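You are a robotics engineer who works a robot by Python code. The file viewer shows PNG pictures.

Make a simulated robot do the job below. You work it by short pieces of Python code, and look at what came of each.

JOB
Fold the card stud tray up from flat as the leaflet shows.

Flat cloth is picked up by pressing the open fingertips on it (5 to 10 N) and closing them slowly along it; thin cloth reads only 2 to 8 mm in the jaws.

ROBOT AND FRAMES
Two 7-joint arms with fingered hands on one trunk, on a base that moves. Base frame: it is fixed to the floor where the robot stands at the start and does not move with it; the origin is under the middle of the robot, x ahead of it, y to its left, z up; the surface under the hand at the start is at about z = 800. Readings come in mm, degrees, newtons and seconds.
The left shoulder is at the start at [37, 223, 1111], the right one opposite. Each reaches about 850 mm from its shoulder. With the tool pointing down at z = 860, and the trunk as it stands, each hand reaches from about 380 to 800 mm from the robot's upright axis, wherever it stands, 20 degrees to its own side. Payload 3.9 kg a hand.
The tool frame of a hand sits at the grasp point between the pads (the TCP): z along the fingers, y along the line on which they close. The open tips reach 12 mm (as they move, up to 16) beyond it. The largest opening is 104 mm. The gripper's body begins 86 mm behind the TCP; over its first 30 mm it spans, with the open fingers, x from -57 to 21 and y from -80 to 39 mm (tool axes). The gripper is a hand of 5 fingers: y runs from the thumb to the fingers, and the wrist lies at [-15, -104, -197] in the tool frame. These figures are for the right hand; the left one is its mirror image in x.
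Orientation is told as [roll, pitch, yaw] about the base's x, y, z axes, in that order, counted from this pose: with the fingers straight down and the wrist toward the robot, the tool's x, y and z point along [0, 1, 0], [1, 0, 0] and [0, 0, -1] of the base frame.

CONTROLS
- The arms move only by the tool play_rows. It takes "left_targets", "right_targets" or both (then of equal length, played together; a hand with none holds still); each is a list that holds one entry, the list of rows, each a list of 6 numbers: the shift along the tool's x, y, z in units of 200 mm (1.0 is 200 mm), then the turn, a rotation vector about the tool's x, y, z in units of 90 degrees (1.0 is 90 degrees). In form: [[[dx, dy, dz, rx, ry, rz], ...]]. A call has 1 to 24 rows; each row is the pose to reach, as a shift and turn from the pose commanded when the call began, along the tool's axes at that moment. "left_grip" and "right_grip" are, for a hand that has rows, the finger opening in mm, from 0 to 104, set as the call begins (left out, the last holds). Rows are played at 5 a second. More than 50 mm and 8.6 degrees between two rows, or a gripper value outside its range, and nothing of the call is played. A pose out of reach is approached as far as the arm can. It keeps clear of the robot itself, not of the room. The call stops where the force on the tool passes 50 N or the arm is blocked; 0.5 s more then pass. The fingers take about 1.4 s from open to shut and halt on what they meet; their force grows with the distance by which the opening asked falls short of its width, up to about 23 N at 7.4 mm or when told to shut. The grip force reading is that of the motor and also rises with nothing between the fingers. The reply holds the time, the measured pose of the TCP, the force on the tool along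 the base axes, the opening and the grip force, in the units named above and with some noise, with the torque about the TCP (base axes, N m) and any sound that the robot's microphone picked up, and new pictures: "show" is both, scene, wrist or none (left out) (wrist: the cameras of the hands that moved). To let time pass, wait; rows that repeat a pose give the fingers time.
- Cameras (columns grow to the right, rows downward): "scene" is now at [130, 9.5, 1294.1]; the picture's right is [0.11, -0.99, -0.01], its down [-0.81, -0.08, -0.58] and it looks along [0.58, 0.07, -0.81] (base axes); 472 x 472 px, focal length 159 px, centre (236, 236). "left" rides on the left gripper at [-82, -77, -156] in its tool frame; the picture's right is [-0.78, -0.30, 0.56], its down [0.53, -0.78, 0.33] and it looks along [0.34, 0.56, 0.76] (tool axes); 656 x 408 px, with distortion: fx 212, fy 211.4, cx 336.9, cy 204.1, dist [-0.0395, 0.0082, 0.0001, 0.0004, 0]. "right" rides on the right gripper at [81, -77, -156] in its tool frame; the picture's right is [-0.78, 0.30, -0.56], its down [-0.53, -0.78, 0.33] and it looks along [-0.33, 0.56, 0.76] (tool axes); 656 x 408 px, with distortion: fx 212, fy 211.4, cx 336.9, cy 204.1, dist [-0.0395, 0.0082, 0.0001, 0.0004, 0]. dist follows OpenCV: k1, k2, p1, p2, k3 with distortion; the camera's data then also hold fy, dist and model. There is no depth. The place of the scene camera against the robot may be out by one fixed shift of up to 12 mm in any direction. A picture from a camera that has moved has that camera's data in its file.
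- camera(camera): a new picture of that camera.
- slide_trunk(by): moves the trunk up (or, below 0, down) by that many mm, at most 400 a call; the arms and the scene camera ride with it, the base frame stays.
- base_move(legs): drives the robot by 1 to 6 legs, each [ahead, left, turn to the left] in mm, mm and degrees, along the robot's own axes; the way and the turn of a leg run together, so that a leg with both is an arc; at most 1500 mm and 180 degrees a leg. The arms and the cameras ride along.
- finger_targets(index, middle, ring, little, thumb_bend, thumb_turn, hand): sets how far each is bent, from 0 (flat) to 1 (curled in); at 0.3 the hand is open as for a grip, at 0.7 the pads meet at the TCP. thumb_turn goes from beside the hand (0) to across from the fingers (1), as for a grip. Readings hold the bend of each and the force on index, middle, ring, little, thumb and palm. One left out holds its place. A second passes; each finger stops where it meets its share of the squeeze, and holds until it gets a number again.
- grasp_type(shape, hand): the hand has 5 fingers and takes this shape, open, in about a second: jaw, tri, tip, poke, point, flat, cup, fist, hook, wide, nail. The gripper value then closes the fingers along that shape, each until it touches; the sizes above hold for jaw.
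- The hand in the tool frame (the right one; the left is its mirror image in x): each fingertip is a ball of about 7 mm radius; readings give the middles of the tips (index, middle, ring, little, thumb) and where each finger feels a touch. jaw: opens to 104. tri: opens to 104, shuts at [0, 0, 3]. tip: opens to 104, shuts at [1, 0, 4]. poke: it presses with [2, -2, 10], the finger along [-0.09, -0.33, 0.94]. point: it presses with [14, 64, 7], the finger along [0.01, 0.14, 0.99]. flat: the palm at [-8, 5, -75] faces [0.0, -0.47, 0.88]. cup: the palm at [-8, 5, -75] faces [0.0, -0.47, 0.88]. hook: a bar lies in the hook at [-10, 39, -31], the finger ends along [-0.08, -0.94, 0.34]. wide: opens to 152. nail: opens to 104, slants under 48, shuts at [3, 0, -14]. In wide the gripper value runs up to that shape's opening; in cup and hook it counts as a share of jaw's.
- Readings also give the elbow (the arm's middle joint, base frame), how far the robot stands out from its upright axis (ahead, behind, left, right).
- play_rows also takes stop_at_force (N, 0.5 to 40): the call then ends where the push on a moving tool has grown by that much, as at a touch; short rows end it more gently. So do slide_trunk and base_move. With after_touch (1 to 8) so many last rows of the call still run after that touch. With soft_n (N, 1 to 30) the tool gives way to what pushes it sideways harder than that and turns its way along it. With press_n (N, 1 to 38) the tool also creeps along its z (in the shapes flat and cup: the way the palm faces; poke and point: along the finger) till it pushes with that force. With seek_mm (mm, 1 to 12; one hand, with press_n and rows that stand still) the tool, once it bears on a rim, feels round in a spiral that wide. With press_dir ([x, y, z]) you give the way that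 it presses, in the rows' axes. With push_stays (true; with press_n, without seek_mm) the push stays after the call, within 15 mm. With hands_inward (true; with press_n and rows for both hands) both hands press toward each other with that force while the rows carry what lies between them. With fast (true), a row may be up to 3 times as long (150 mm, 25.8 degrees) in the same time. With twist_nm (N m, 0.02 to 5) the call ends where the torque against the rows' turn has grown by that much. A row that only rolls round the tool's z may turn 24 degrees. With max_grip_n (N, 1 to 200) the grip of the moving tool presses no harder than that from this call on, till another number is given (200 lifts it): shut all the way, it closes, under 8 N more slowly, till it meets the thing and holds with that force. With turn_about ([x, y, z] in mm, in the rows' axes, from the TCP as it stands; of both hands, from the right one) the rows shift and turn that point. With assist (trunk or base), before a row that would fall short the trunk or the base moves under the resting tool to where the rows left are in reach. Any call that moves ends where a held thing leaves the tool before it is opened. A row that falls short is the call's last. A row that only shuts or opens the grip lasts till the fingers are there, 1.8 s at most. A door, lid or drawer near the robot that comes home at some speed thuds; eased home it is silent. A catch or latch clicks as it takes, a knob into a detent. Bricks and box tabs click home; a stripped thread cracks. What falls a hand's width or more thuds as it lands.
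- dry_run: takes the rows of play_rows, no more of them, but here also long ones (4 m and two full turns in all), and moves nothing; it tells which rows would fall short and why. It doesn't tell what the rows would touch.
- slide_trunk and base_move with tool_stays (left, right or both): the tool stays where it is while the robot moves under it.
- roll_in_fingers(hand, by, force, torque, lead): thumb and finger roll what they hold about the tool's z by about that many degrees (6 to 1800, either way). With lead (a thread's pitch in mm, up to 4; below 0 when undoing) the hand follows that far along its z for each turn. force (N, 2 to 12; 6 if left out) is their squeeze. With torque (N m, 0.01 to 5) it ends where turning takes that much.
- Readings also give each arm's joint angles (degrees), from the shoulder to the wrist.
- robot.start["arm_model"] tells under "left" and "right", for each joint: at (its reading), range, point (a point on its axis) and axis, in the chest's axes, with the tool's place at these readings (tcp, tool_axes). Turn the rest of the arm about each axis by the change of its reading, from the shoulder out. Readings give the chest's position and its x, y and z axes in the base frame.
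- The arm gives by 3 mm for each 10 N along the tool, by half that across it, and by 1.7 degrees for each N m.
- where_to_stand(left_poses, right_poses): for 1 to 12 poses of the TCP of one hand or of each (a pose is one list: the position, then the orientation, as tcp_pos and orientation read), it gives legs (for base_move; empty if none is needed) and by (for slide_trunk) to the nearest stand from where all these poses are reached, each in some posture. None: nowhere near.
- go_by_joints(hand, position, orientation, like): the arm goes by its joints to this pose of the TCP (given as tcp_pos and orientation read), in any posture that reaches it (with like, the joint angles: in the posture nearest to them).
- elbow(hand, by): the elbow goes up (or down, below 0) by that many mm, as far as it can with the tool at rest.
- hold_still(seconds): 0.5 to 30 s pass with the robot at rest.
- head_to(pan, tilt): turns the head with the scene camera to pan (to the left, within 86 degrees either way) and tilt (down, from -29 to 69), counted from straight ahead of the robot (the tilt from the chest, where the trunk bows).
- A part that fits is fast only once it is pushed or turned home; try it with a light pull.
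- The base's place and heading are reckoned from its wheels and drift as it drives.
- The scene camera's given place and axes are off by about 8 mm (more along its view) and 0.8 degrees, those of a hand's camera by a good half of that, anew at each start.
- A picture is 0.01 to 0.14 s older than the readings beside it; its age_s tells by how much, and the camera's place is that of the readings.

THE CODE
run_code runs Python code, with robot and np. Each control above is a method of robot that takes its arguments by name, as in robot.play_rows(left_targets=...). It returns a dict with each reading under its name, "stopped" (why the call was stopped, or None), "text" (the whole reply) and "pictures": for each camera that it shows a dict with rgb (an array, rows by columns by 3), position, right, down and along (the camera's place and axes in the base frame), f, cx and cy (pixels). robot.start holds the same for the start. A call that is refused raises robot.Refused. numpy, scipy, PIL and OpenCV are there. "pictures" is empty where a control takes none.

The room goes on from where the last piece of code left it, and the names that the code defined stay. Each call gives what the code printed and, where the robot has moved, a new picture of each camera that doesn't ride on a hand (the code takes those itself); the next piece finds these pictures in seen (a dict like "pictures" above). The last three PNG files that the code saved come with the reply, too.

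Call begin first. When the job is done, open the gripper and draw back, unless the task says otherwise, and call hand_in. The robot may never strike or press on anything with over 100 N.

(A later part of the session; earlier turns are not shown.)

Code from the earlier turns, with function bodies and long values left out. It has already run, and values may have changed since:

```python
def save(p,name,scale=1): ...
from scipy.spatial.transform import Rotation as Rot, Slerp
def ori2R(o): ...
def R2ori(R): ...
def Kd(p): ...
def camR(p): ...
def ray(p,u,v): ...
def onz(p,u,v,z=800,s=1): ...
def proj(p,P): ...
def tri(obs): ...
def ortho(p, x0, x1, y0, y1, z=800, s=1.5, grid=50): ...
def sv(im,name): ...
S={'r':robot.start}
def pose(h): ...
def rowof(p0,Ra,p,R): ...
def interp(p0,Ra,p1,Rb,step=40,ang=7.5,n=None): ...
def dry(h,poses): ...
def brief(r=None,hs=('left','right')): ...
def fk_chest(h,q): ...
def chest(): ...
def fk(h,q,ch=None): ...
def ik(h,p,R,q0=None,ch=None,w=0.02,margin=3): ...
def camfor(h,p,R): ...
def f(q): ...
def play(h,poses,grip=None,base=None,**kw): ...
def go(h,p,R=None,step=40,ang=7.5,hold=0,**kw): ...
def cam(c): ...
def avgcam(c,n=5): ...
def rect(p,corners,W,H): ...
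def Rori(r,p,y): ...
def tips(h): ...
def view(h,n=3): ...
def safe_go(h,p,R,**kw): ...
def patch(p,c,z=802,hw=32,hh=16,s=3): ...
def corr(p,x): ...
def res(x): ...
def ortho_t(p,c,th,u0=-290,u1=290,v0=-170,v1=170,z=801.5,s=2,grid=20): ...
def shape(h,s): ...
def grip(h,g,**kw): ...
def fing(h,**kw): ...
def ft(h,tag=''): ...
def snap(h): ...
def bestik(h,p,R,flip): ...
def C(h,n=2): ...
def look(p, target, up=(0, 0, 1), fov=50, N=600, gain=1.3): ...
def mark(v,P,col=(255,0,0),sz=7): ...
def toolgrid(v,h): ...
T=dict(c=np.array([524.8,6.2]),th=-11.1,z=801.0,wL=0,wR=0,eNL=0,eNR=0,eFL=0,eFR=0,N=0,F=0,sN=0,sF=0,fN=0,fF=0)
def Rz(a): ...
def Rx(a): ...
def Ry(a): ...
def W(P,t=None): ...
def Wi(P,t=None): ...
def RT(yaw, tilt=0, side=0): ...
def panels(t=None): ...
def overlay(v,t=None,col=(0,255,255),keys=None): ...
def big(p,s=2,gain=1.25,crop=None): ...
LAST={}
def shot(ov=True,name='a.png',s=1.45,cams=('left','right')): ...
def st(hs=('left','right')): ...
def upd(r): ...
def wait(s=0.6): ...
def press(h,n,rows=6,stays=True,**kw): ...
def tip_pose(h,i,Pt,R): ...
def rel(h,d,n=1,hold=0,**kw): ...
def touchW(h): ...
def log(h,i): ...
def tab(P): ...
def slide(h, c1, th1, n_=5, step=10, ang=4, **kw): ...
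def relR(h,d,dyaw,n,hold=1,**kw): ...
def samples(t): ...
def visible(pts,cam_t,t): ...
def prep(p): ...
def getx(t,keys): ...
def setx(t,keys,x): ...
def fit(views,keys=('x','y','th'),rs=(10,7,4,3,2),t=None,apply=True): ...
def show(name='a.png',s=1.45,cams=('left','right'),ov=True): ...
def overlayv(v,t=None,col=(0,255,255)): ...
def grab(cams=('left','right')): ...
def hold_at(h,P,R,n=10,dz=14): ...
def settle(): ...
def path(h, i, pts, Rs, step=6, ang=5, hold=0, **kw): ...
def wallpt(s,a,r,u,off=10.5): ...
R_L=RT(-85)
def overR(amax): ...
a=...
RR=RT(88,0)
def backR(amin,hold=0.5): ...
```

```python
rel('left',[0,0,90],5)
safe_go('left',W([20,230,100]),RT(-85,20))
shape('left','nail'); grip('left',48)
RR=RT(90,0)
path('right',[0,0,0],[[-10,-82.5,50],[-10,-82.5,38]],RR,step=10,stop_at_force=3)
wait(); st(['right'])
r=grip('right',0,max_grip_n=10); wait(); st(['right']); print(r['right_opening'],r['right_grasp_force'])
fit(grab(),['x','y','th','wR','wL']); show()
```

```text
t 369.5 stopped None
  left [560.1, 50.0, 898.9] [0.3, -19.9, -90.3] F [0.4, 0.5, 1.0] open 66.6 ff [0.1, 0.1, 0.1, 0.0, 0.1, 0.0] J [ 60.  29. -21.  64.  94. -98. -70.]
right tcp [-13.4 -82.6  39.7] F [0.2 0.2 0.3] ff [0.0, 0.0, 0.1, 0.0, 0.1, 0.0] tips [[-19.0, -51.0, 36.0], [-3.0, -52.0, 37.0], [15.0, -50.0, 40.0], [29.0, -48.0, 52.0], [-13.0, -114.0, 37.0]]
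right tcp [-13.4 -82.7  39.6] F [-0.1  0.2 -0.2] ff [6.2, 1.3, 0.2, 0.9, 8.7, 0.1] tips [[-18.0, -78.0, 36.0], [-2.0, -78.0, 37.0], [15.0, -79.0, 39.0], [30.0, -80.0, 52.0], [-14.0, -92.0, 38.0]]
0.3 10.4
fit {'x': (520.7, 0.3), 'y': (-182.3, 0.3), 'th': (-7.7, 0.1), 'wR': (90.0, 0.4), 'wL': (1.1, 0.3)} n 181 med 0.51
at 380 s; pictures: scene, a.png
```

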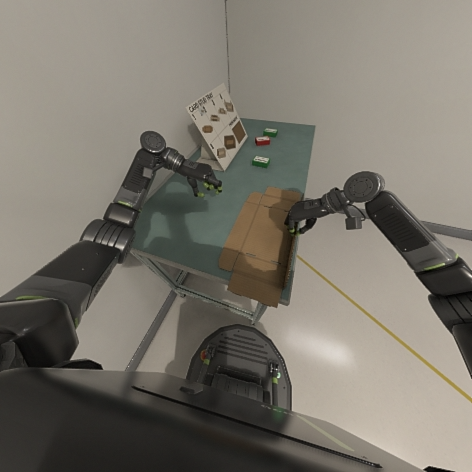

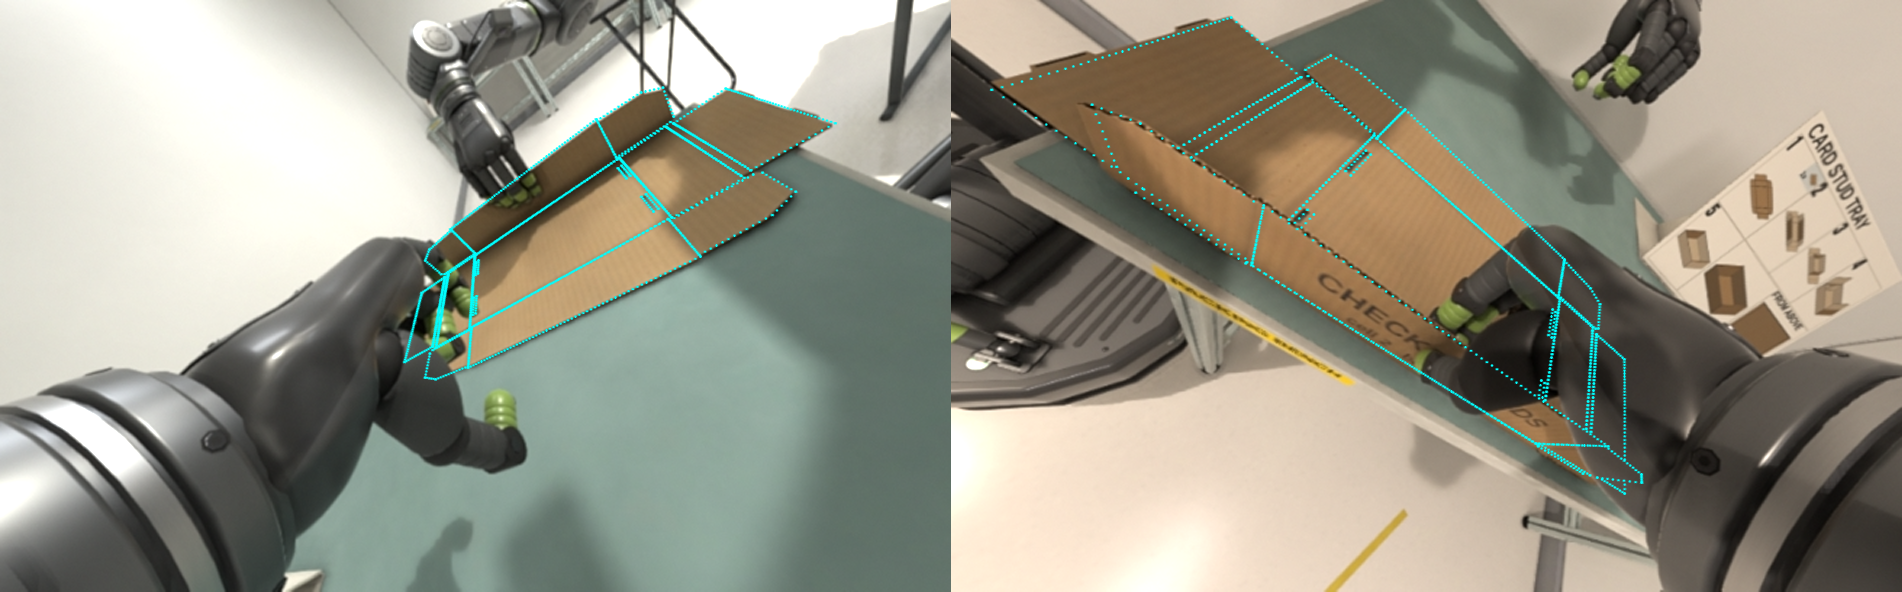

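```python
slide('right',[505,-135],-4,n_=0); wait()
fit(grab(),['x','y','th','wR','wL']); st(['right'])
def rot_about(h,Pt,axis,ang,n=None,dz=0,**kw):
    settle(); p,R=pose(h); o=W(Pt); ax=Rz(T['th'])@np.array(axis,float); n=n or max(1,int(np.ceil(abs(ang)/3))); ps=[]
    for k in range(1,n+1):
        Q=Rot.from_rotvec(ax*np.radians(ang*k/n)).as_matrix(); ps.append((o+Q@(p-o)+[0,0,dz*k/n],Q@R))
    r=play(h,ps,**kw)
    if r['stopped']: print('STOP',r['stopped'][:90])
    return r
rot_about('right',[0,-84,-2],[1,0,0],16,dz=-1,stop_at_force=12); wait(); st(['right'])
grab(); show()
```

```text
t 381.9 stopped None
  right [487.8, -211.6, 842.7] [0.5, -0.1, 88.1] F [-0.1, -0.4, -0.1] open 0.1 ff [6.7, 1.2, 0.1, 0.4, 8.6, 0.0] J [ 62.  30. -53.  91.  84. -79. -40.]
fit {'x': (509.4, 0.3), 'y': (-137.1, 0.3), 'th': (-7.1, 0.1), 'wR': (92.4, 0.3), 'wL': (0.0, 0.4)} n 194 med 0.52
right tcp [-12.1 -76.9  41.8] F [-0.2 -0.2  0. ] ff [6.7, 1.1, 0.0, 0.6, 8.5, 0.0] tips [[-17.0, -73.0, 38.0], [-1.0, -72.0, 39.0], [15.0, -71.0, 42.0], [31.0, -72.0, 53.0], [-12.0, -86.0, 39.0]]
right tcp [-11.6 -90.3  40. ] F [-0.7  0.5  1.4] ff [7.2, 0.7, 0.2, 1.2, 8.8, 0.0] tips [[-18.0, -86.0, 36.0], [-1.0, -84.0, 39.0], [15.0, -85.0, 42.0], [30.0, -88.0, 53.0], [-11.0, -98.0, 35.0]]
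at 385 s; pictures: scene, a.png
```

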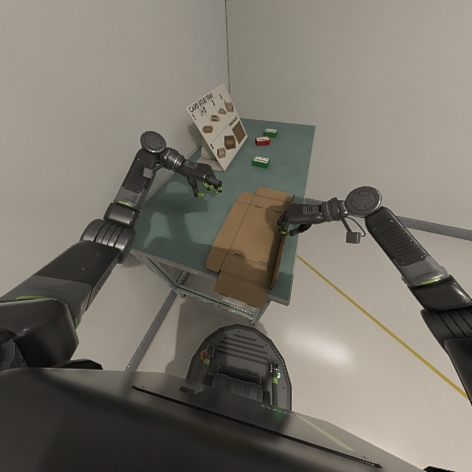

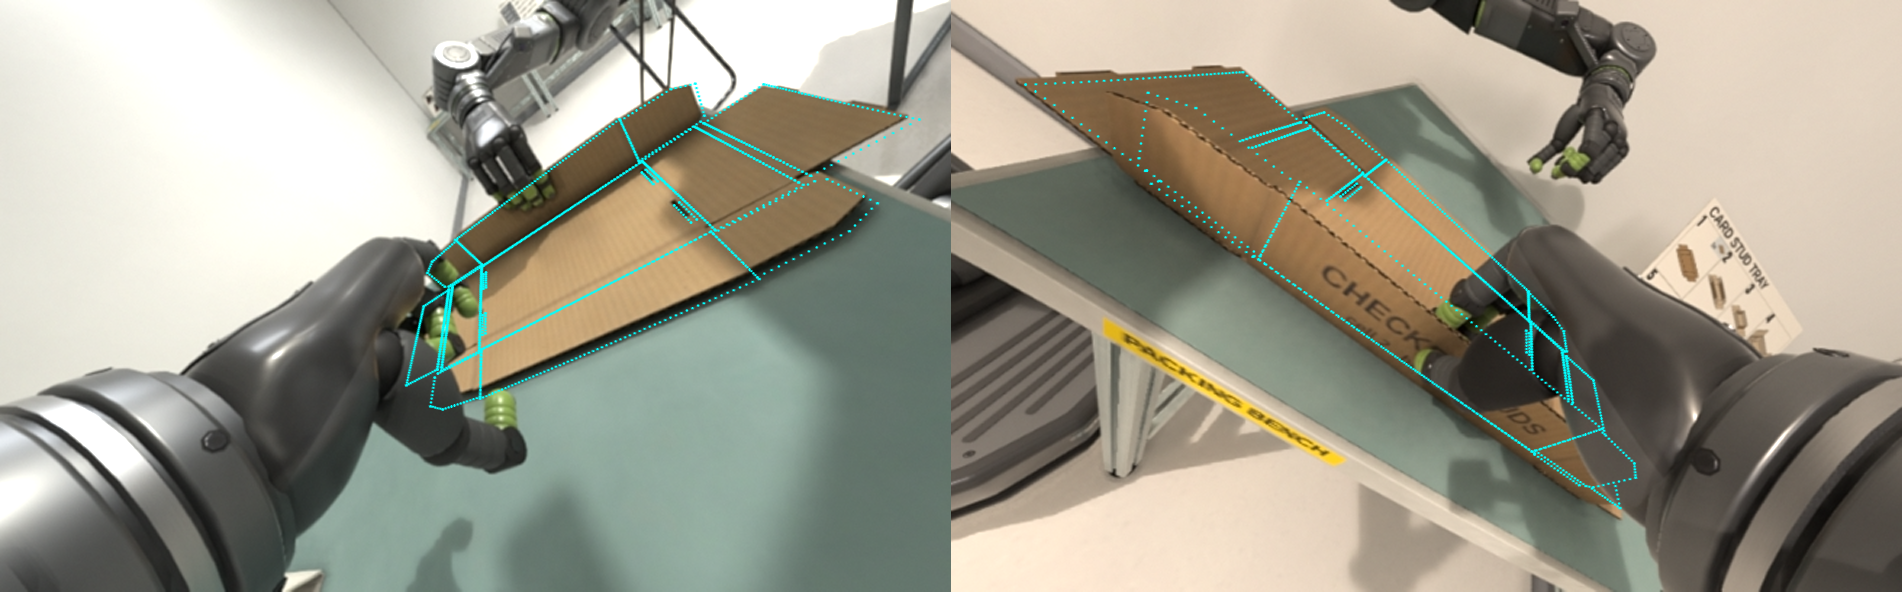

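```python
_panels0=panels
T['rl']=0; T['pt']=0; T['dz']=0
def panels(t=None):
    t=t or T; P=_panels0(t); rl,pt=t.get('rl',0),t.get('pt',0)
    if rl or pt or t.get('dz',0):
        o=np.array([0,-82,0.]); Q=Rx(rl); o2=np.array([0,0,0.]); Q2=Ry(-pt)
        P={k:((v-o)@Q.T+o-o2)@Q2.T+o2+[0,0,t['dz']] for k,v in P.items()}
    return P
T['rl']=2; T['wR']=84
fit([LAST['left'],LAST['right']],['x','y','th','wR','rl'])
rot_about('right',[0,-84,-2],[1,0,0],7,dz=-0.5,stop_at_force=12); wait(); st(['right'])
T['rl']+=5; fit(grab(),['x','y','th','wR','rl','wL']); show()
```

```text
fit {'x': (510.0, 0.3), 'y': (-142.2, 0.3), 'th': (-7.5, 0.1), 'wR': (85.0, 0.4), 'rl': (1.8, 0.1)} n 183 med 0.53
right tcp [-13.1 -91.5  40.2] F [-0.4  0.2  2.8] ff [7.9, 0.9, 0.2, 1.1, 9.2, 0.1] tips [[-18.0, -86.0, 38.0], [-2.0, -85.0, 40.0], [14.0, -86.0, 42.0], [30.0, -90.0, 53.0], [-11.0, -99.0, 35.0]]
fit {'x': (511.4, 0.3), 'y': (-142.5, 0.4), 'th': (-7.6, 0.1), 'wR': (85.5, 0.4), 'rl': (8.2, 0.2), 'wL': (0.6, 0.7)} n 193 med 0.51
at 387 s; pictures: scene, a.png
```

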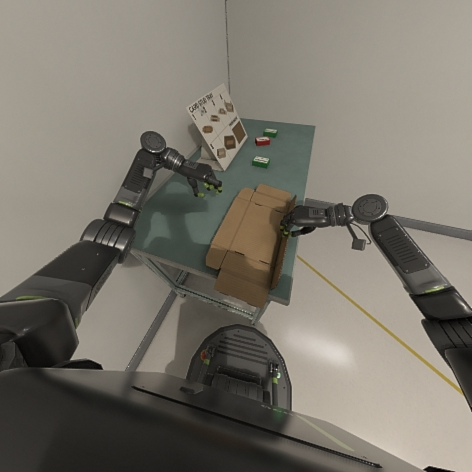

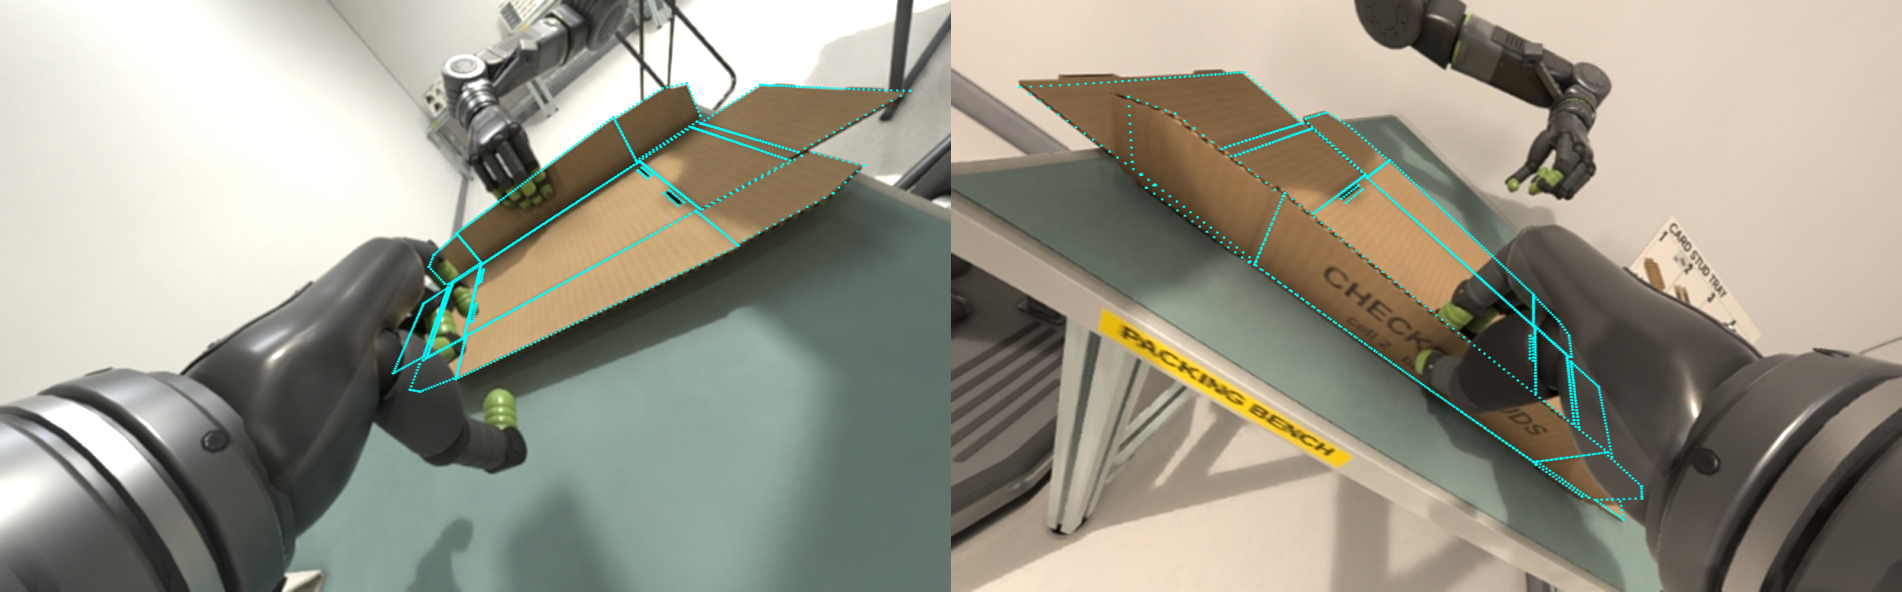

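```python
RLn=RT(-85,28)
path('left',4,[[45,185,50],[45,168,15]],RLn,step=10,stop_at_force=3); wait(); log('left',4)
path('left',4,[[45,132,14]],RLn,step=5,stop_at_force=3); wait(); log('left',4); st(['left'])
grab(); show('b.png')
rot_about('right',[0,-84,-2],[1,0,0],-12,dz=1.5,stop_at_force=12); wait(); log('left',4)
grip('right',40); wait(); log('left',4)
T['rl']=6; fit(grab(),['x','y','th','wR','rl','wL']); show()
```

```text
[ 42.9 162.8  15.2] F [ 0.1 -0.2  0. ] [0.0, 0.0, 0.1, 0.0, 0.0, 0.1] []
[ 44.9 135.4  15.6] F [ 0.1 -0.2  0.1] [0.0, 0.0, 0.0, 0.0, 0.1, 0.0] []
left tcp [ 49.7 100.9  18.4] F [ 0.1 -0.2  0.1] ff [0.0, 0.0, 0.0, 0.0, 0.1, 0.0] tips [[50.0, 81.0, 44.0], [56.0, 127.0, 58.0], [72.0, 135.0, 64.0], [83.0, 140.0, 70.0], [45.0, 135.0, 16.0]]
[ 43.3 135.4  15. ] F [ 0.1  0.  -0.1] [0.0, 0.1, 0.1, 0.1, 0.3, 0.0] []
[ 43.3 135.3  15. ] F [ 0.4  0.2 -0.5] [0.0, 0.0, 0.0, 0.0, 0.2, 0.0] []
fit {'x': (509.6, 0.3), 'y': (-142.4, 0.3), 'th': (-6.9, 0.1), 'wR': (90.6, 0.4), 'rl': (6.6, 0.1), 'wL': (-0.3, 0.5)} n 154 med 0.48
at 399 s; pictures: scene, b.png, a.png
```

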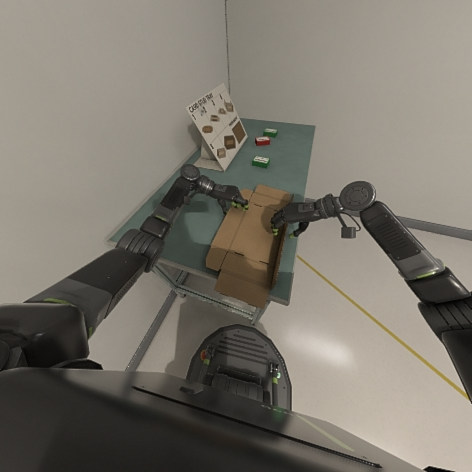

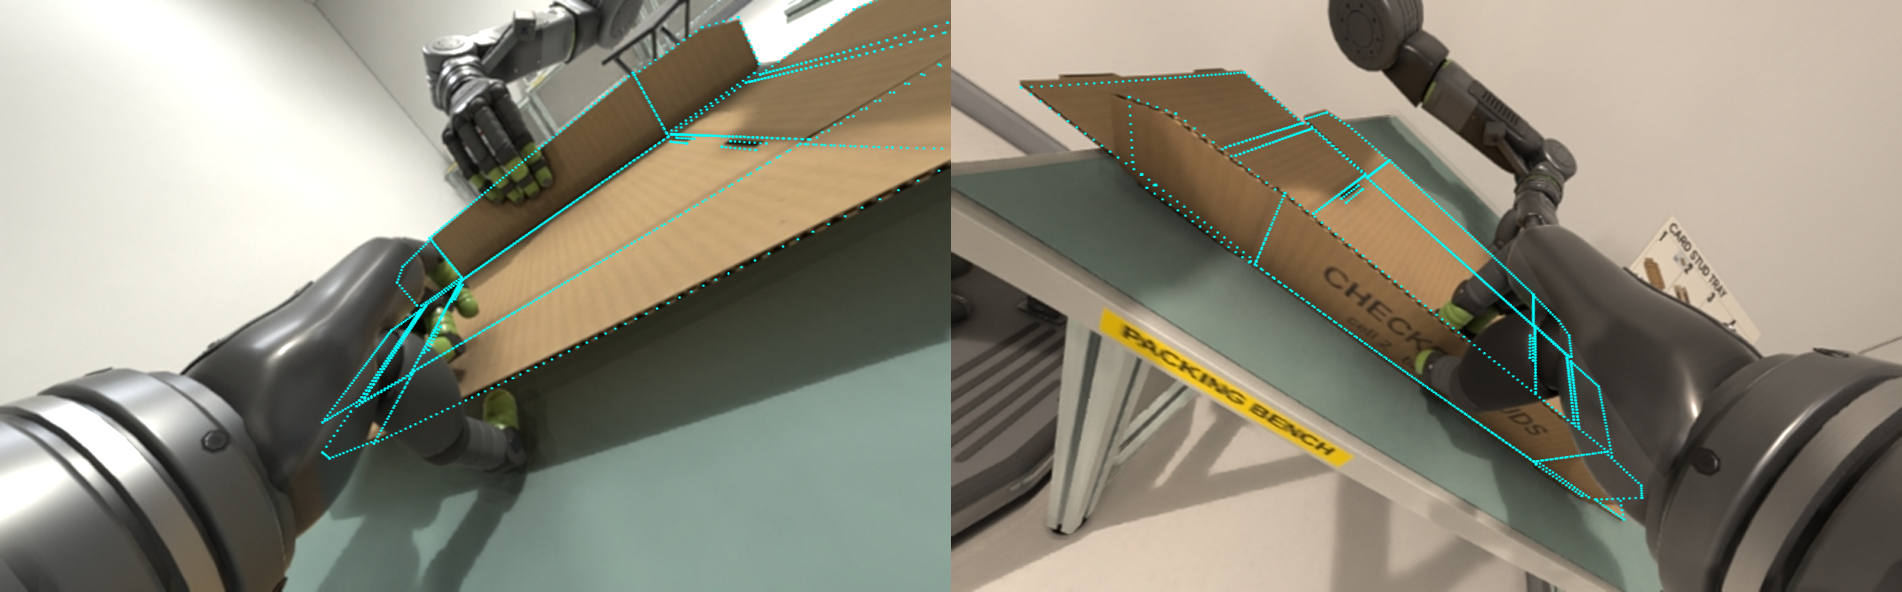

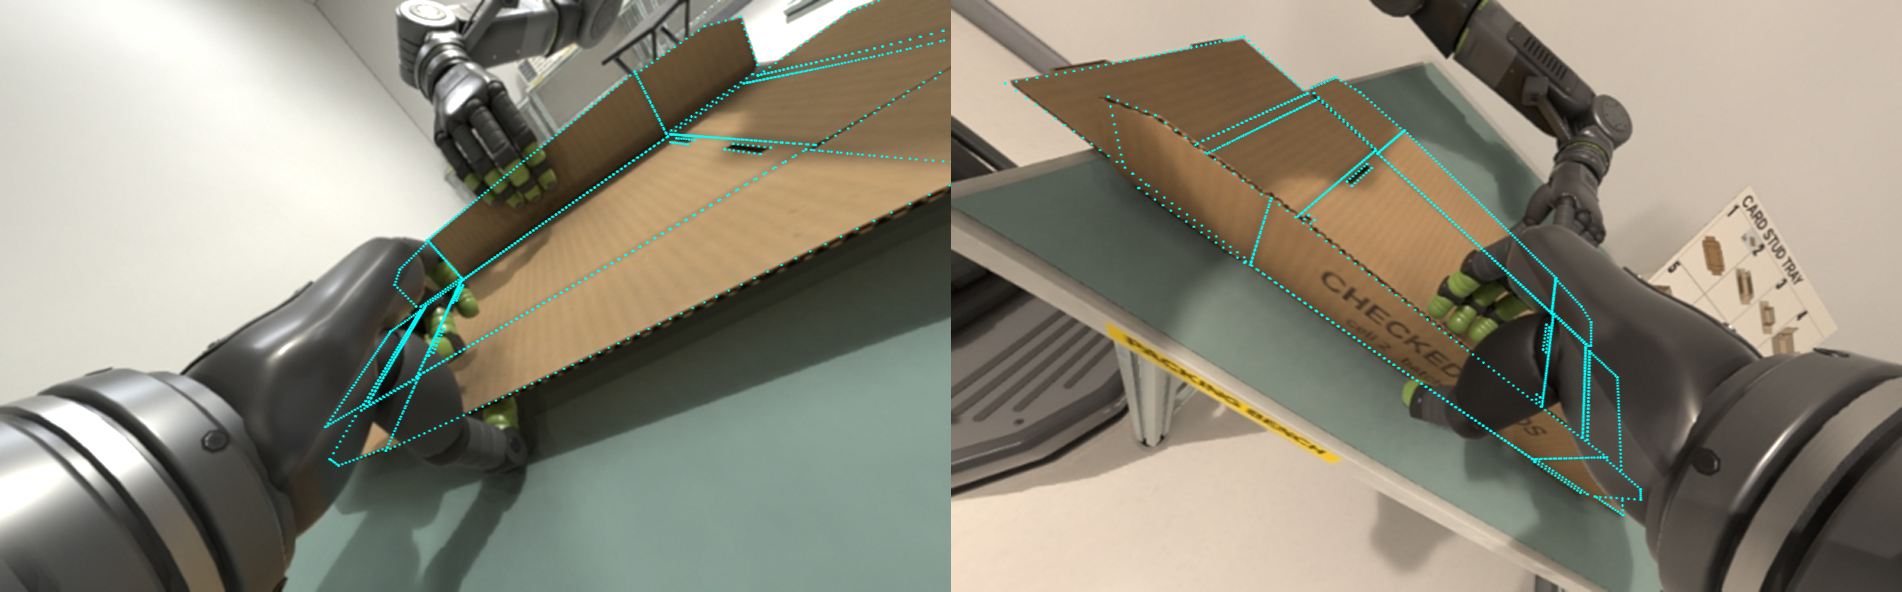

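```python
path('left',4,[[45,131,14]],RLn,step=3,stop_at_force=3)
rel('right',[0,-8,55],5); grip('right',52,max_grip_n=200)
RRh=RT(85,0)
path('right',[0,0,0],[[-45,-27,95],[-45,-27,36]],RRh,step=12,stop_at_force=3); wait(); st()
path('right',[0,0,0],[[-45,-27,4]],RRh,step=2.5,stop_at_force=14); wait(); 
press('right',24,rows=8); wait(); st(); log('left',4)
T['rl']=0; T['wL']=22; fit(grab(),['x','y','th','wR','wL']); show()
```

```text
left tcp [52.  95.7 16.3] F [ 0.2  0.  -0.2] ff [0.0, 0.1, 0.0, 0.0, 0.3, 0.0] tips [[52.0, 75.0, 42.0], [59.0, 121.0, 56.0], [74.0, 130.0, 62.0], [85.0, 134.0, 68.0], [48.0, 130.0, 14.0]]
right tcp [-43.1 -25.3  35.5] F [ 0.3 -0.2  0.1] ff [0.0, 0.0, 0.0, 0.0, 0.1, 0.0] tips [[-46.0, 7.0, 32.0], [-30.0, 6.0, 32.0], [-14.0, 5.0, 34.0], [2.0, 7.0, 47.0], [-46.0, -59.0, 33.0]]
STOP stopped in row 13 (right hand): the force on the tool changed by as much as was asked; the
t 414.4 stopped None
  right [463.8, -162.1, 814.9] [-0.3, -0.5, 77.8] F [-1.0, -2.3, 24.3] open 52.4 ff [3.3, 6.8, 0.0, 0.0, 14.8, 0.1] J [ 58.  28. -57.  99.  71. -71. -21.]
left tcp [50.1 95.4 14.1] F [ 1.5  0.7 -5.1] ff [0.0, 0.1, 0.0, 0.0, 6.6, 0.1] tips [[50.0, 75.0, 40.0], [57.0, 121.0, 54.0], [73.0, 130.0, 59.0], [83.0, 134.0, 66.0], [46.0, 129.0, 12.0]]
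right tcp [-43.1 -25.6  14.3] F [-0.9 -1.1 24.8] ff [7.1, 3.4, 0.0, 0.0, 14.3, 0.1] tips [[-46.0, 8.0, 11.0], [-29.0, 7.0, 10.0], [-14.0, 5.0, 13.0], [3.0, 6.0, 26.0], [-46.0, -59.0, 11.0]]
[ 46.5 129.2  11.6] F [ 1.5  0.7 -5.1] [0.0, 0.1, 0.0, 0.0, 6.6, 0.1] [None, None, None, None, [46.4, 127.9, 17.2]]
fit {'x': (509.8, 0.2), 'y': (-139.7, 0.3), 'th': (-6.2, 0.1), 'wR': (88.2, 0.3), 'wL': (21.1, 0.2)} n 131 med 0.88
at 415 s; pictures: scene, a.png
```

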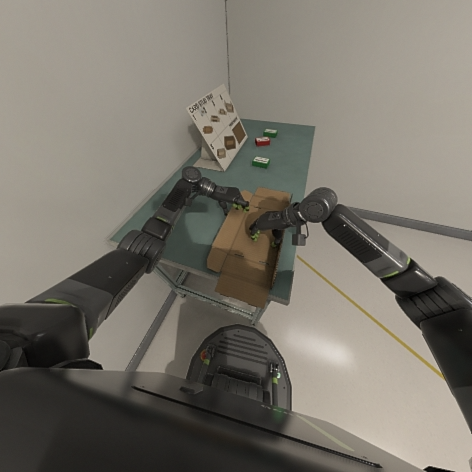

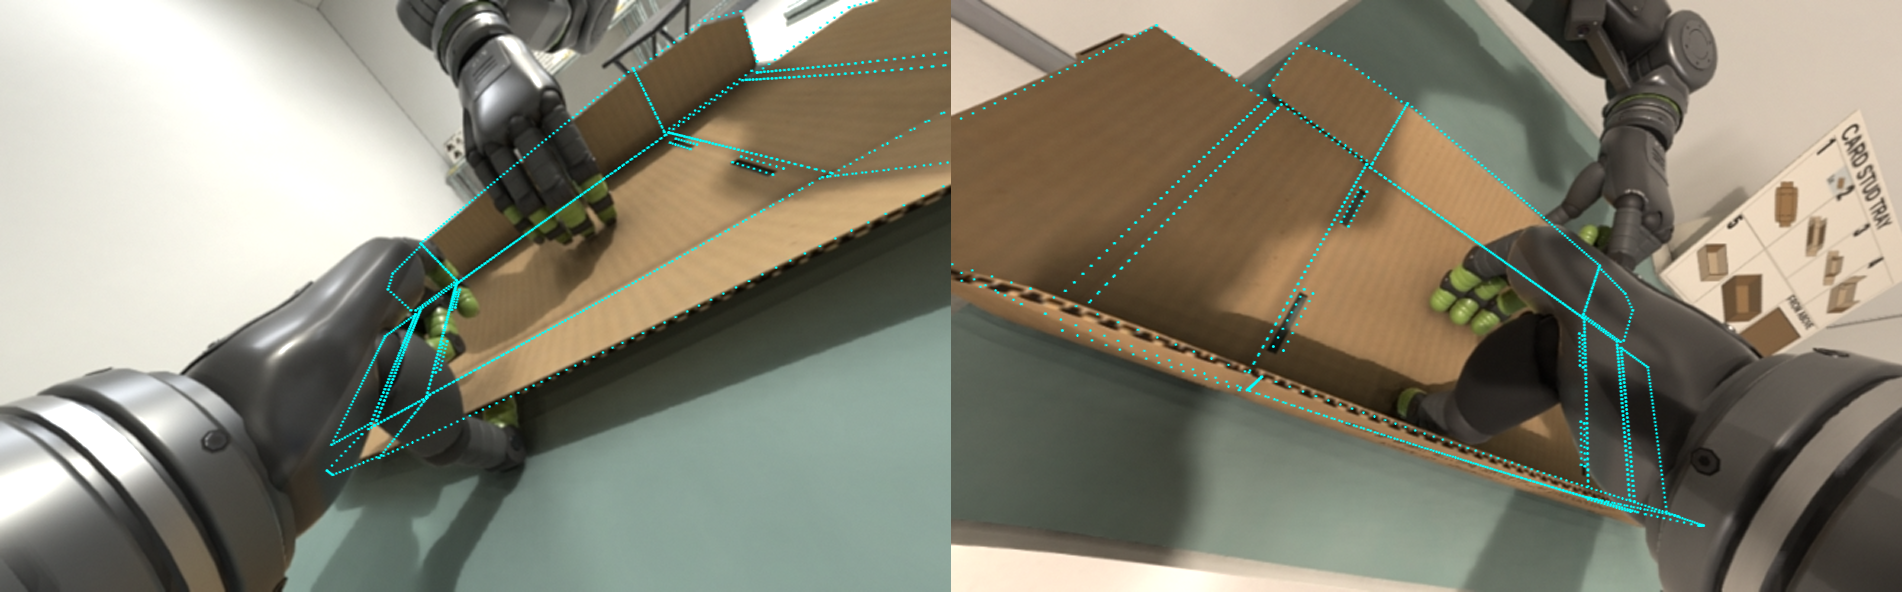

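```python
for a,r_,tl in [(40,51,28),(60,51,26),(80,50,23),(100,49,20)]:
    rr=path('left',4,[wallpt(1,a,r_,45,9)],RT(-85,tl),stop_at_force=10); wait(); print(a,end=' '); log('left',4)
    if rr['stopped'] and 'left the tool' not in rr['stopped']: raise SystemExit
def overL(amax,hold):
    path('left',4,[wallpt(1,a,49,45,9) for a in (105,amax)],RT(-85,20),stop_at_force=10); wait(hold); log('left',4)
    T['wL']=amax; fit(grab(),['x','y','th','wL']); show('b.png')
    path('left',4,[wallpt(1,a,49,45,9) for a in (105,90)]+[[45,103,55],[45,125,100]],RT(-85,20))
    wait(); T['wL']=amax-32; fit(grab(),['x','y','th','wL','wR']); show()
overL(121,3)
```

```text
40 [ 45.  129.8  24.7] F [ 0.3  0.4 -6.4] [0.0, 0.0, 0.1, 0.0, 5.1, 0.1] [None, None, None, None, [44.8, 126.9, 30.0]]
60 [ 43.7 116.4  39.6] F [-0.1  3.3 -4.2] [0.0, 0.0, 0.1, 0.1, 5.2, 0.1] [None, None, None, None, [44.6, 112.0, 44.6]]
80 [46.2 98.2 50.3] F [-0.8  4.2 -3.2] [0.1, 0.0, 0.0, 0.0, 3.8, 0.0] [None, None, None, None, [47.6, 93.2, 53.1]]
100 [45.5 81.6 53. ] F [0.1 4.9 1.2] [0.0, 0.1, 0.0, 0.0, 4.9, 0.0] [None, None, None, None, [44.0, 74.9, 47.2]]
[46.4 67.7 45.9] F [1.3 3.9 3. ] [0.1, 0.0, 0.0, 0.0, 4.4, 0.1] [None, None, None, None, [49.4, 60.6, 40.3]]
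fit {'x': (510.9, 0.3), 'y': (-142.2, 0.1), 'th': (-7.2, 0.1), 'wL': (114.5, 0.3)} n 149 med 0.7
fit {'x': (510.4, 0.2), 'y': (-142.2, 0.2), 'th': (-7.2, 0.1), 'wL': (84.2, 0.3), 'wR': (88.3, 0.2)} n 188 med 0.57
at 432 s; pictures: scene, b.png, a.png
```

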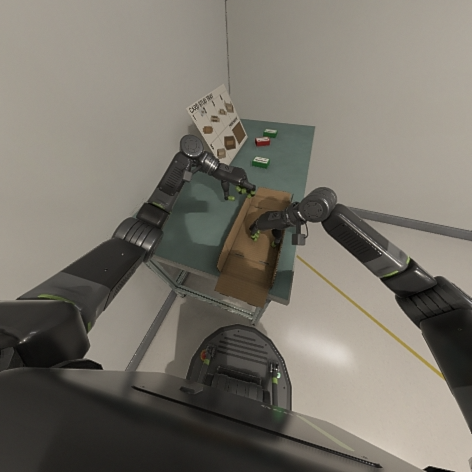

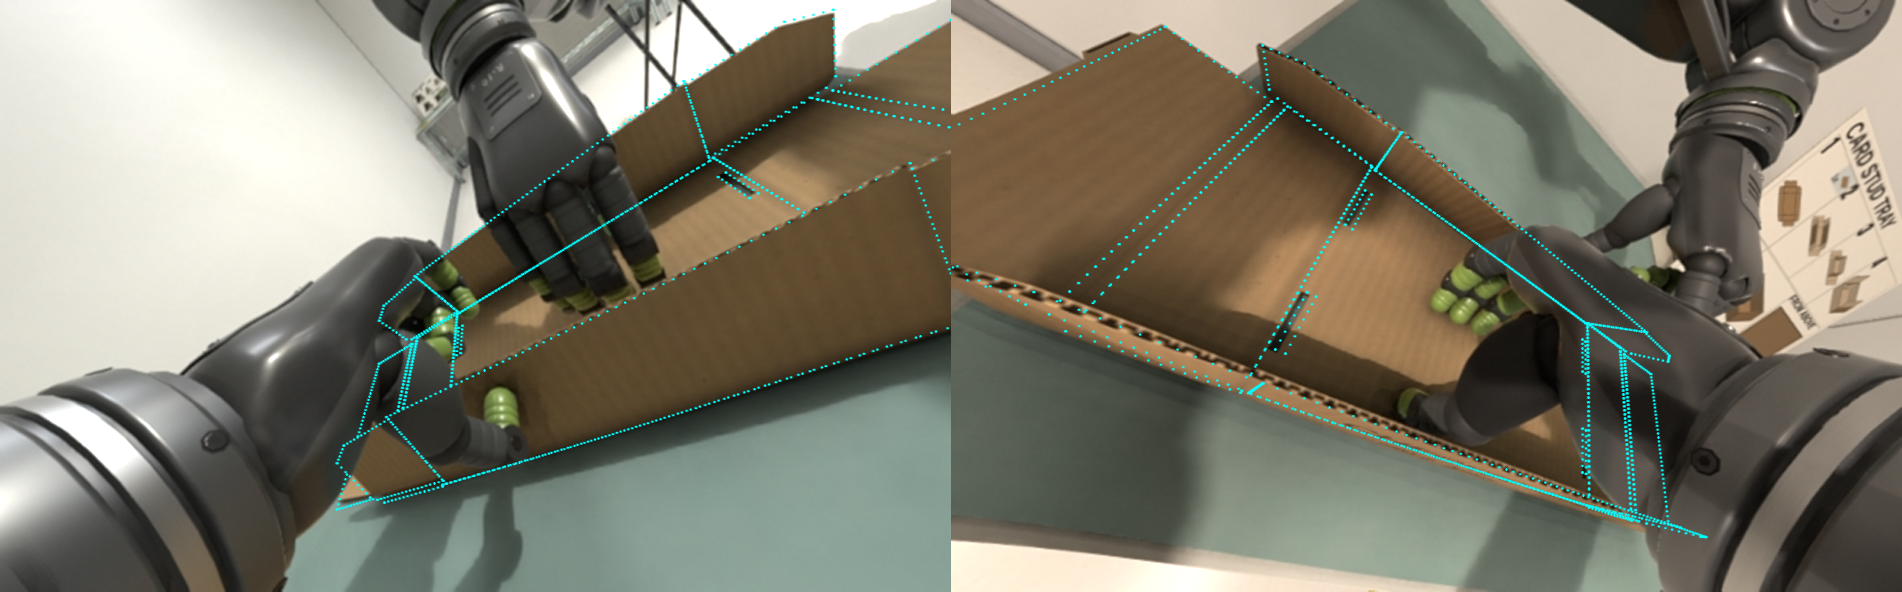

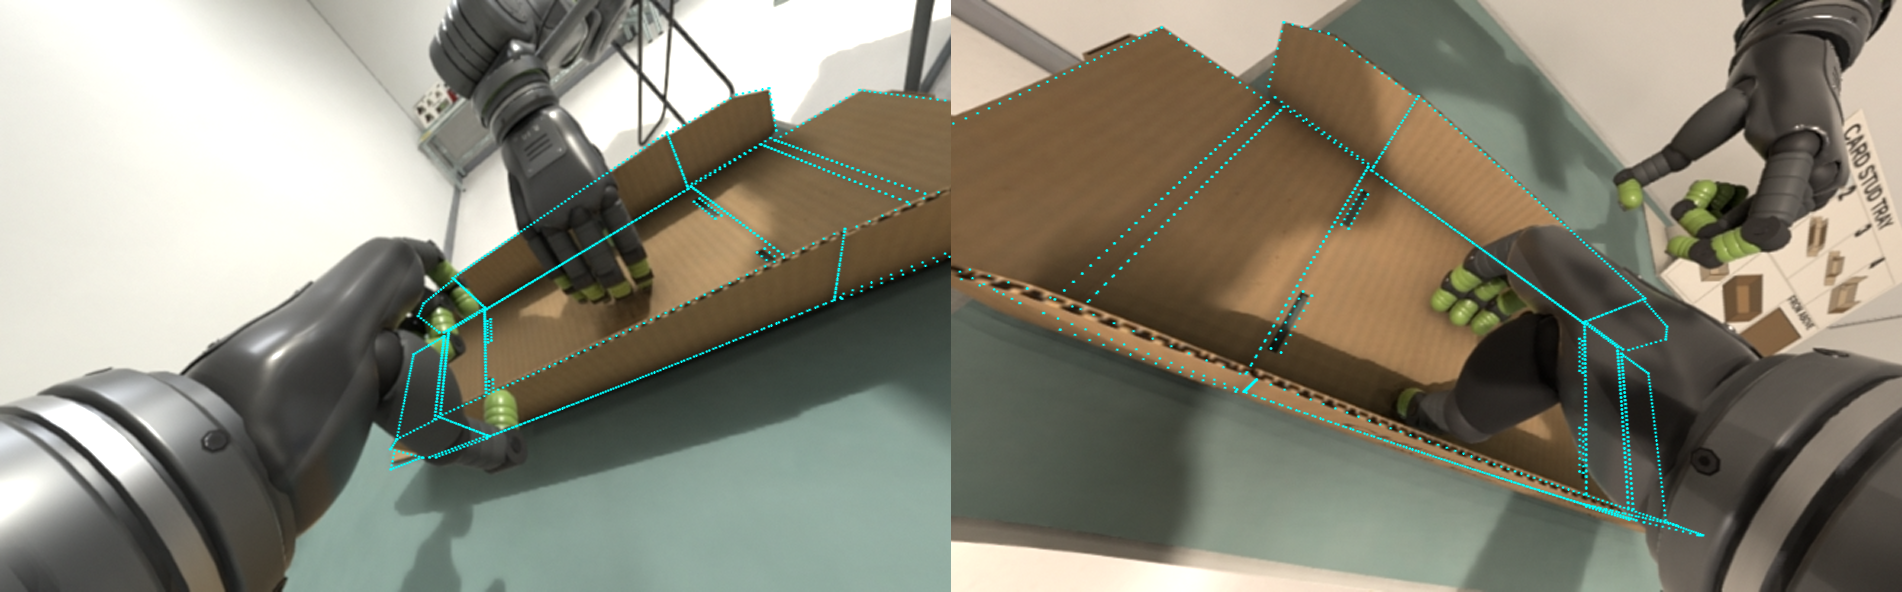

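```python
path('left',4,[[45,108,52]],RT(-85,20))
overL(123,3)
```

```text
[45.2 64.5 46.3] F [-0.4  4.4  0.9] [0.1, 0.0, 0.0, 0.0, 3.8, 0.0] [None, None, None, None, [48.8, 56.6, 41.2]]
fit {'x': (509.5, 0.2), 'y': (-142.8, 0.1), 'th': (-7.6, 0.1), 'wL': (122.6, 0.3)} n 161 med 0.56
fit {'x': (509.3, 0.2), 'y': (-142.3, 0.2), 'th': (-7.2, 0.1), 'wL': (92.6, 0.3), 'wR': (88.0, 0.2)} n 181 med 0.58
at 445 s; pictures: scene, b.png, a.png
```

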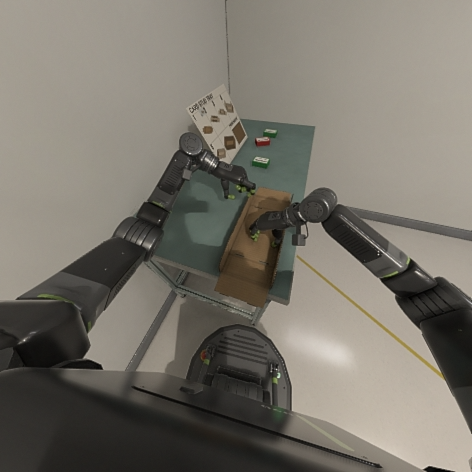

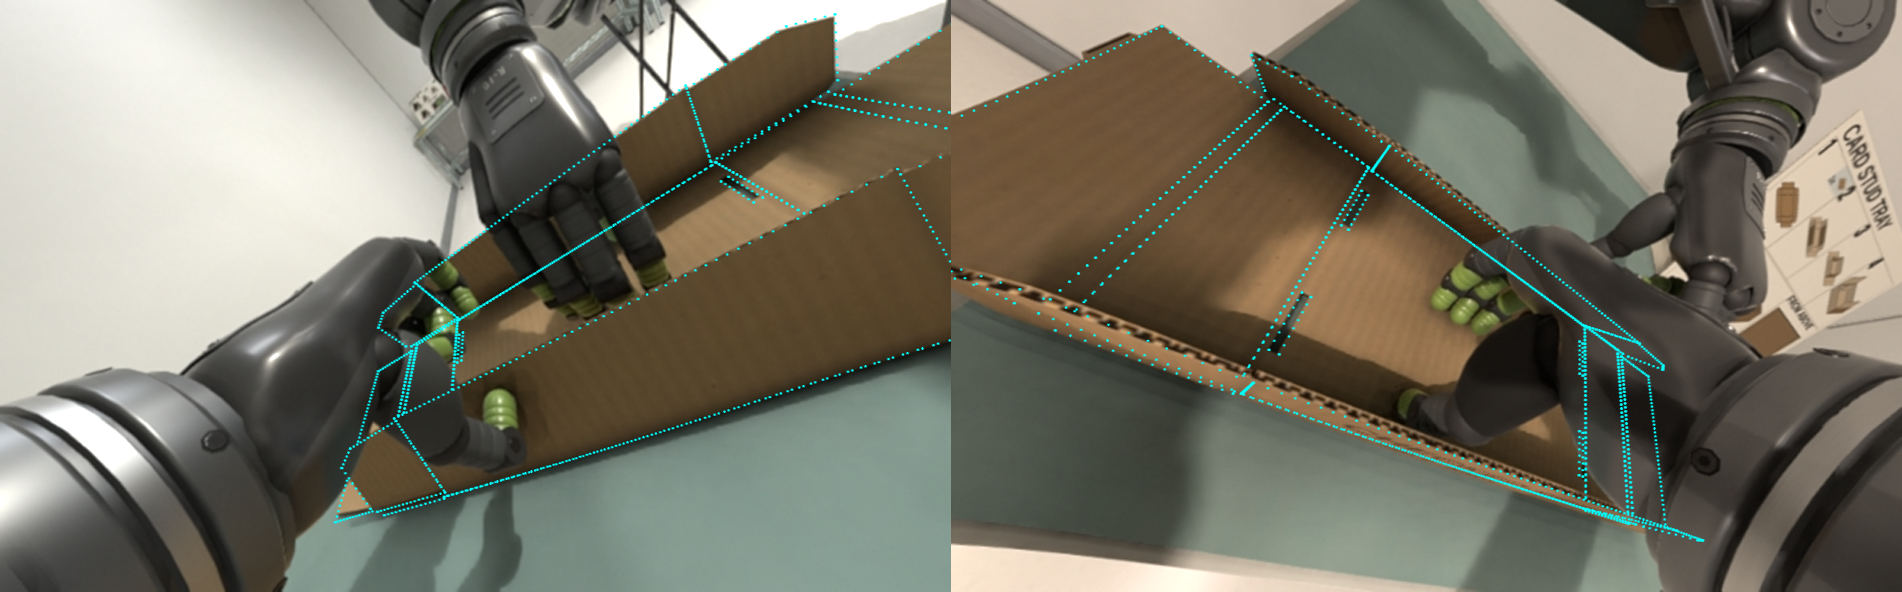

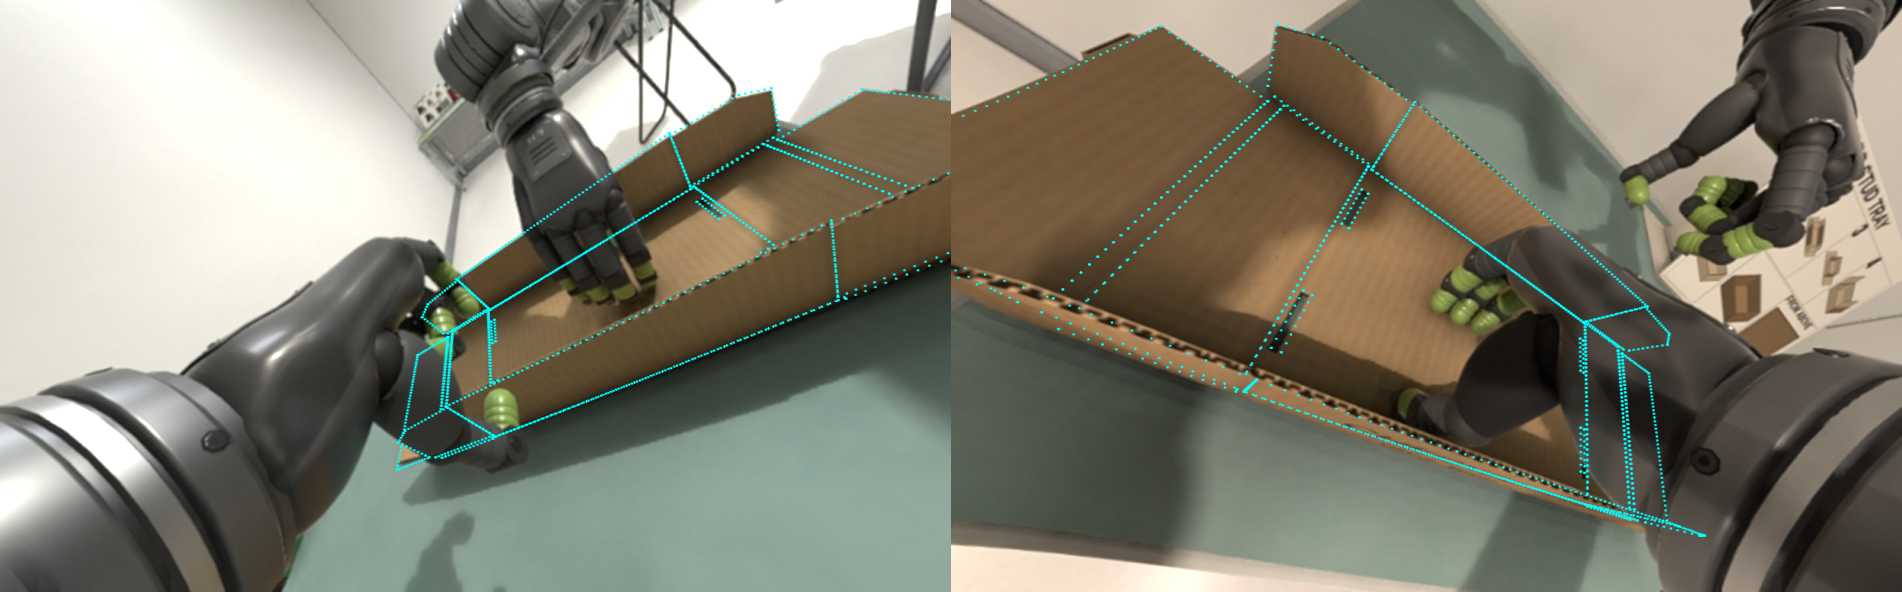

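```python
path('left',4,[[45,150,130]],RT(-90,10),step=15)
shape('left','jaw'); grip('left',44)
RLj=RT(-90,0)
path('left',1,[[62,54,110],[62,54,46]],RLj,step=10,stop_at_force=3)
path('left',1,[wallpt(1,a,46,62,-8.5) for a in (90,73)],RLj,stop_at_force=8); wait(1.0); log('left',1)
T['wL']=76; fit(grab(),['wL'])
path('left',1,[[62,54,46]],RLj); wait(); T['wL']=89; fit(grab(),['x','y','th','wL','wR']); show()
```

```text
[61.6 86.6 48.1] F [ 0.2 -1.7  0.2] [0.6, 1.0, 0.1, 0.1, 0.1, 0.0] [[43.8, 93.0, 46.4], [61.7, 91.6, 47.5], None, None, None]
fit {'wL': (71.4, 0.2)} n 160 med 0.5
fit {'x': (509.1, 0.2), 'y': (-143.8, 0.2), 'th': (-7.5, 0.1), 'wL': (82.1, 0.3), 'wR': (88.2, 0.2)} n 154 med 0.56
at 460 s; pictures: scene, a.png
```

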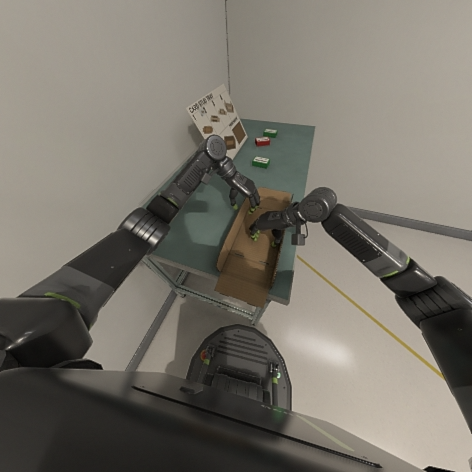

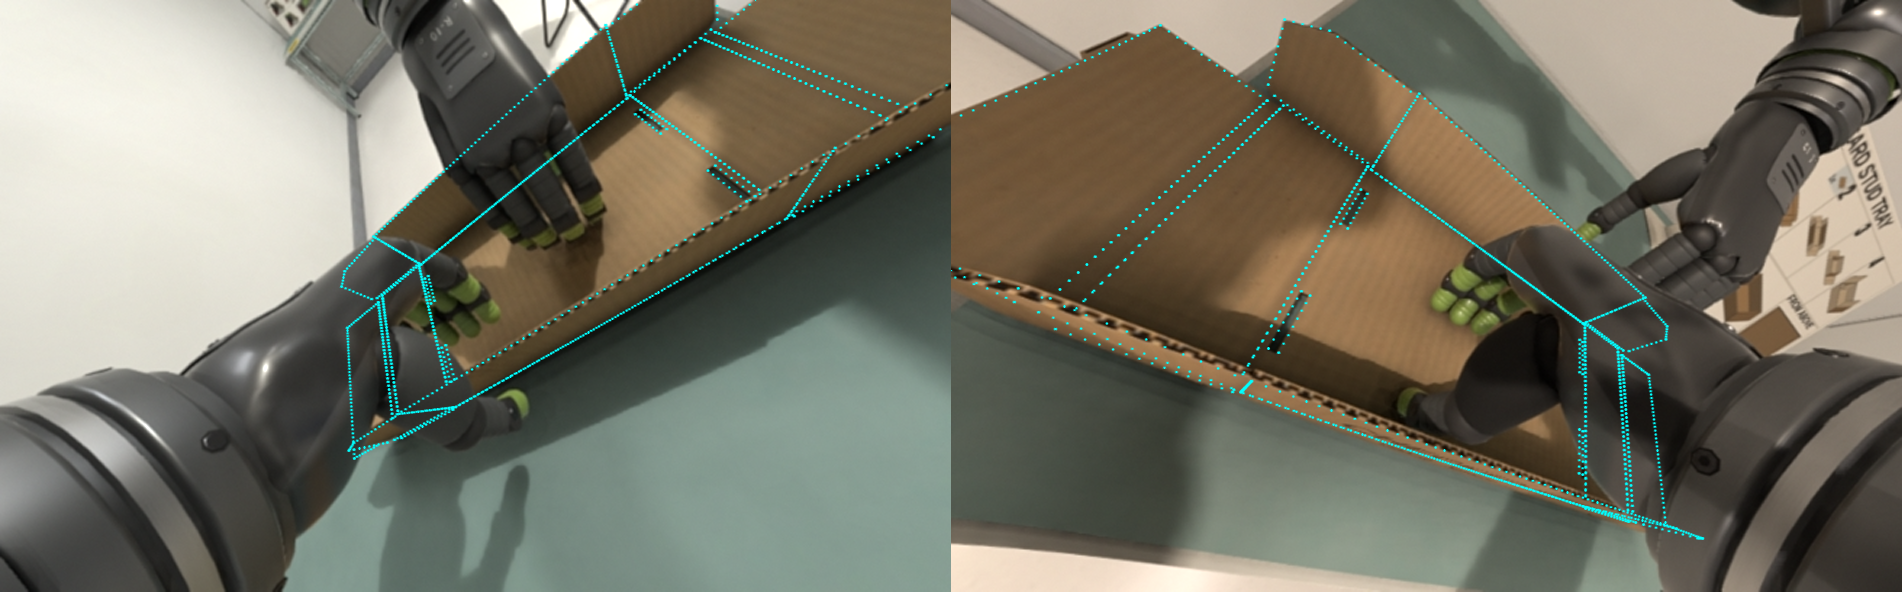

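```python
path('left',4,[wallpt(1,a,47,45,10) for a in (85,100,118)],RT(-90,8),stop_at_force=9); wait(2); log('left',4); st(['left'])
T['wL']=116; fit(grab(),['wL'])
path('left',4,[wallpt(1,a,47,45,10) for a in (100,78)],RT(-90,0)); wait(); T['wL']=89; fit(grab(),['x','y','th','wL','wR']); show(); st(['left'])
```

```text
[46.3 71.9 43.8] F [0.2 3.  0.1] [0.0, 0.0, 0.1, 0.1, 2.6, 0.1] [None, None, None, None, [46.2, 65.9, 41.4]]
left tcp [45.9 42.5 51.1] F [0.2 3.  0.1] ff [0.0, 0.0, 0.1, 0.1, 2.6, 0.1] tips [[39.0, 13.0, 52.0], [57.0, 13.0, 52.0], [73.0, 13.0, 55.0], [89.0, 13.0, 67.0], [46.0, 72.0, 44.0]]
fit {'wL': (111.1, 0.3)} n 162 med 0.99
fit {'x': (510.0, 0.2), 'y': (-142.4, 0.2), 'th': (-7.2, 0.1), 'wL': (92.0, 0.3), 'wR': (87.9, 0.2)} n 148 med 0.52
left tcp [43.7 68.6 49.1] F [-0.3 -0.2 -0.4] ff [0.0, 0.1, 0.0, 0.1, 0.1, 0.1] tips [[37.0, 40.0, 46.0], [54.0, 39.0, 46.0], [70.0, 39.0, 49.0], [86.0, 37.0, 61.0], [45.0, 99.0, 46.0]]
at 467 s; pictures: scene, a.png
```

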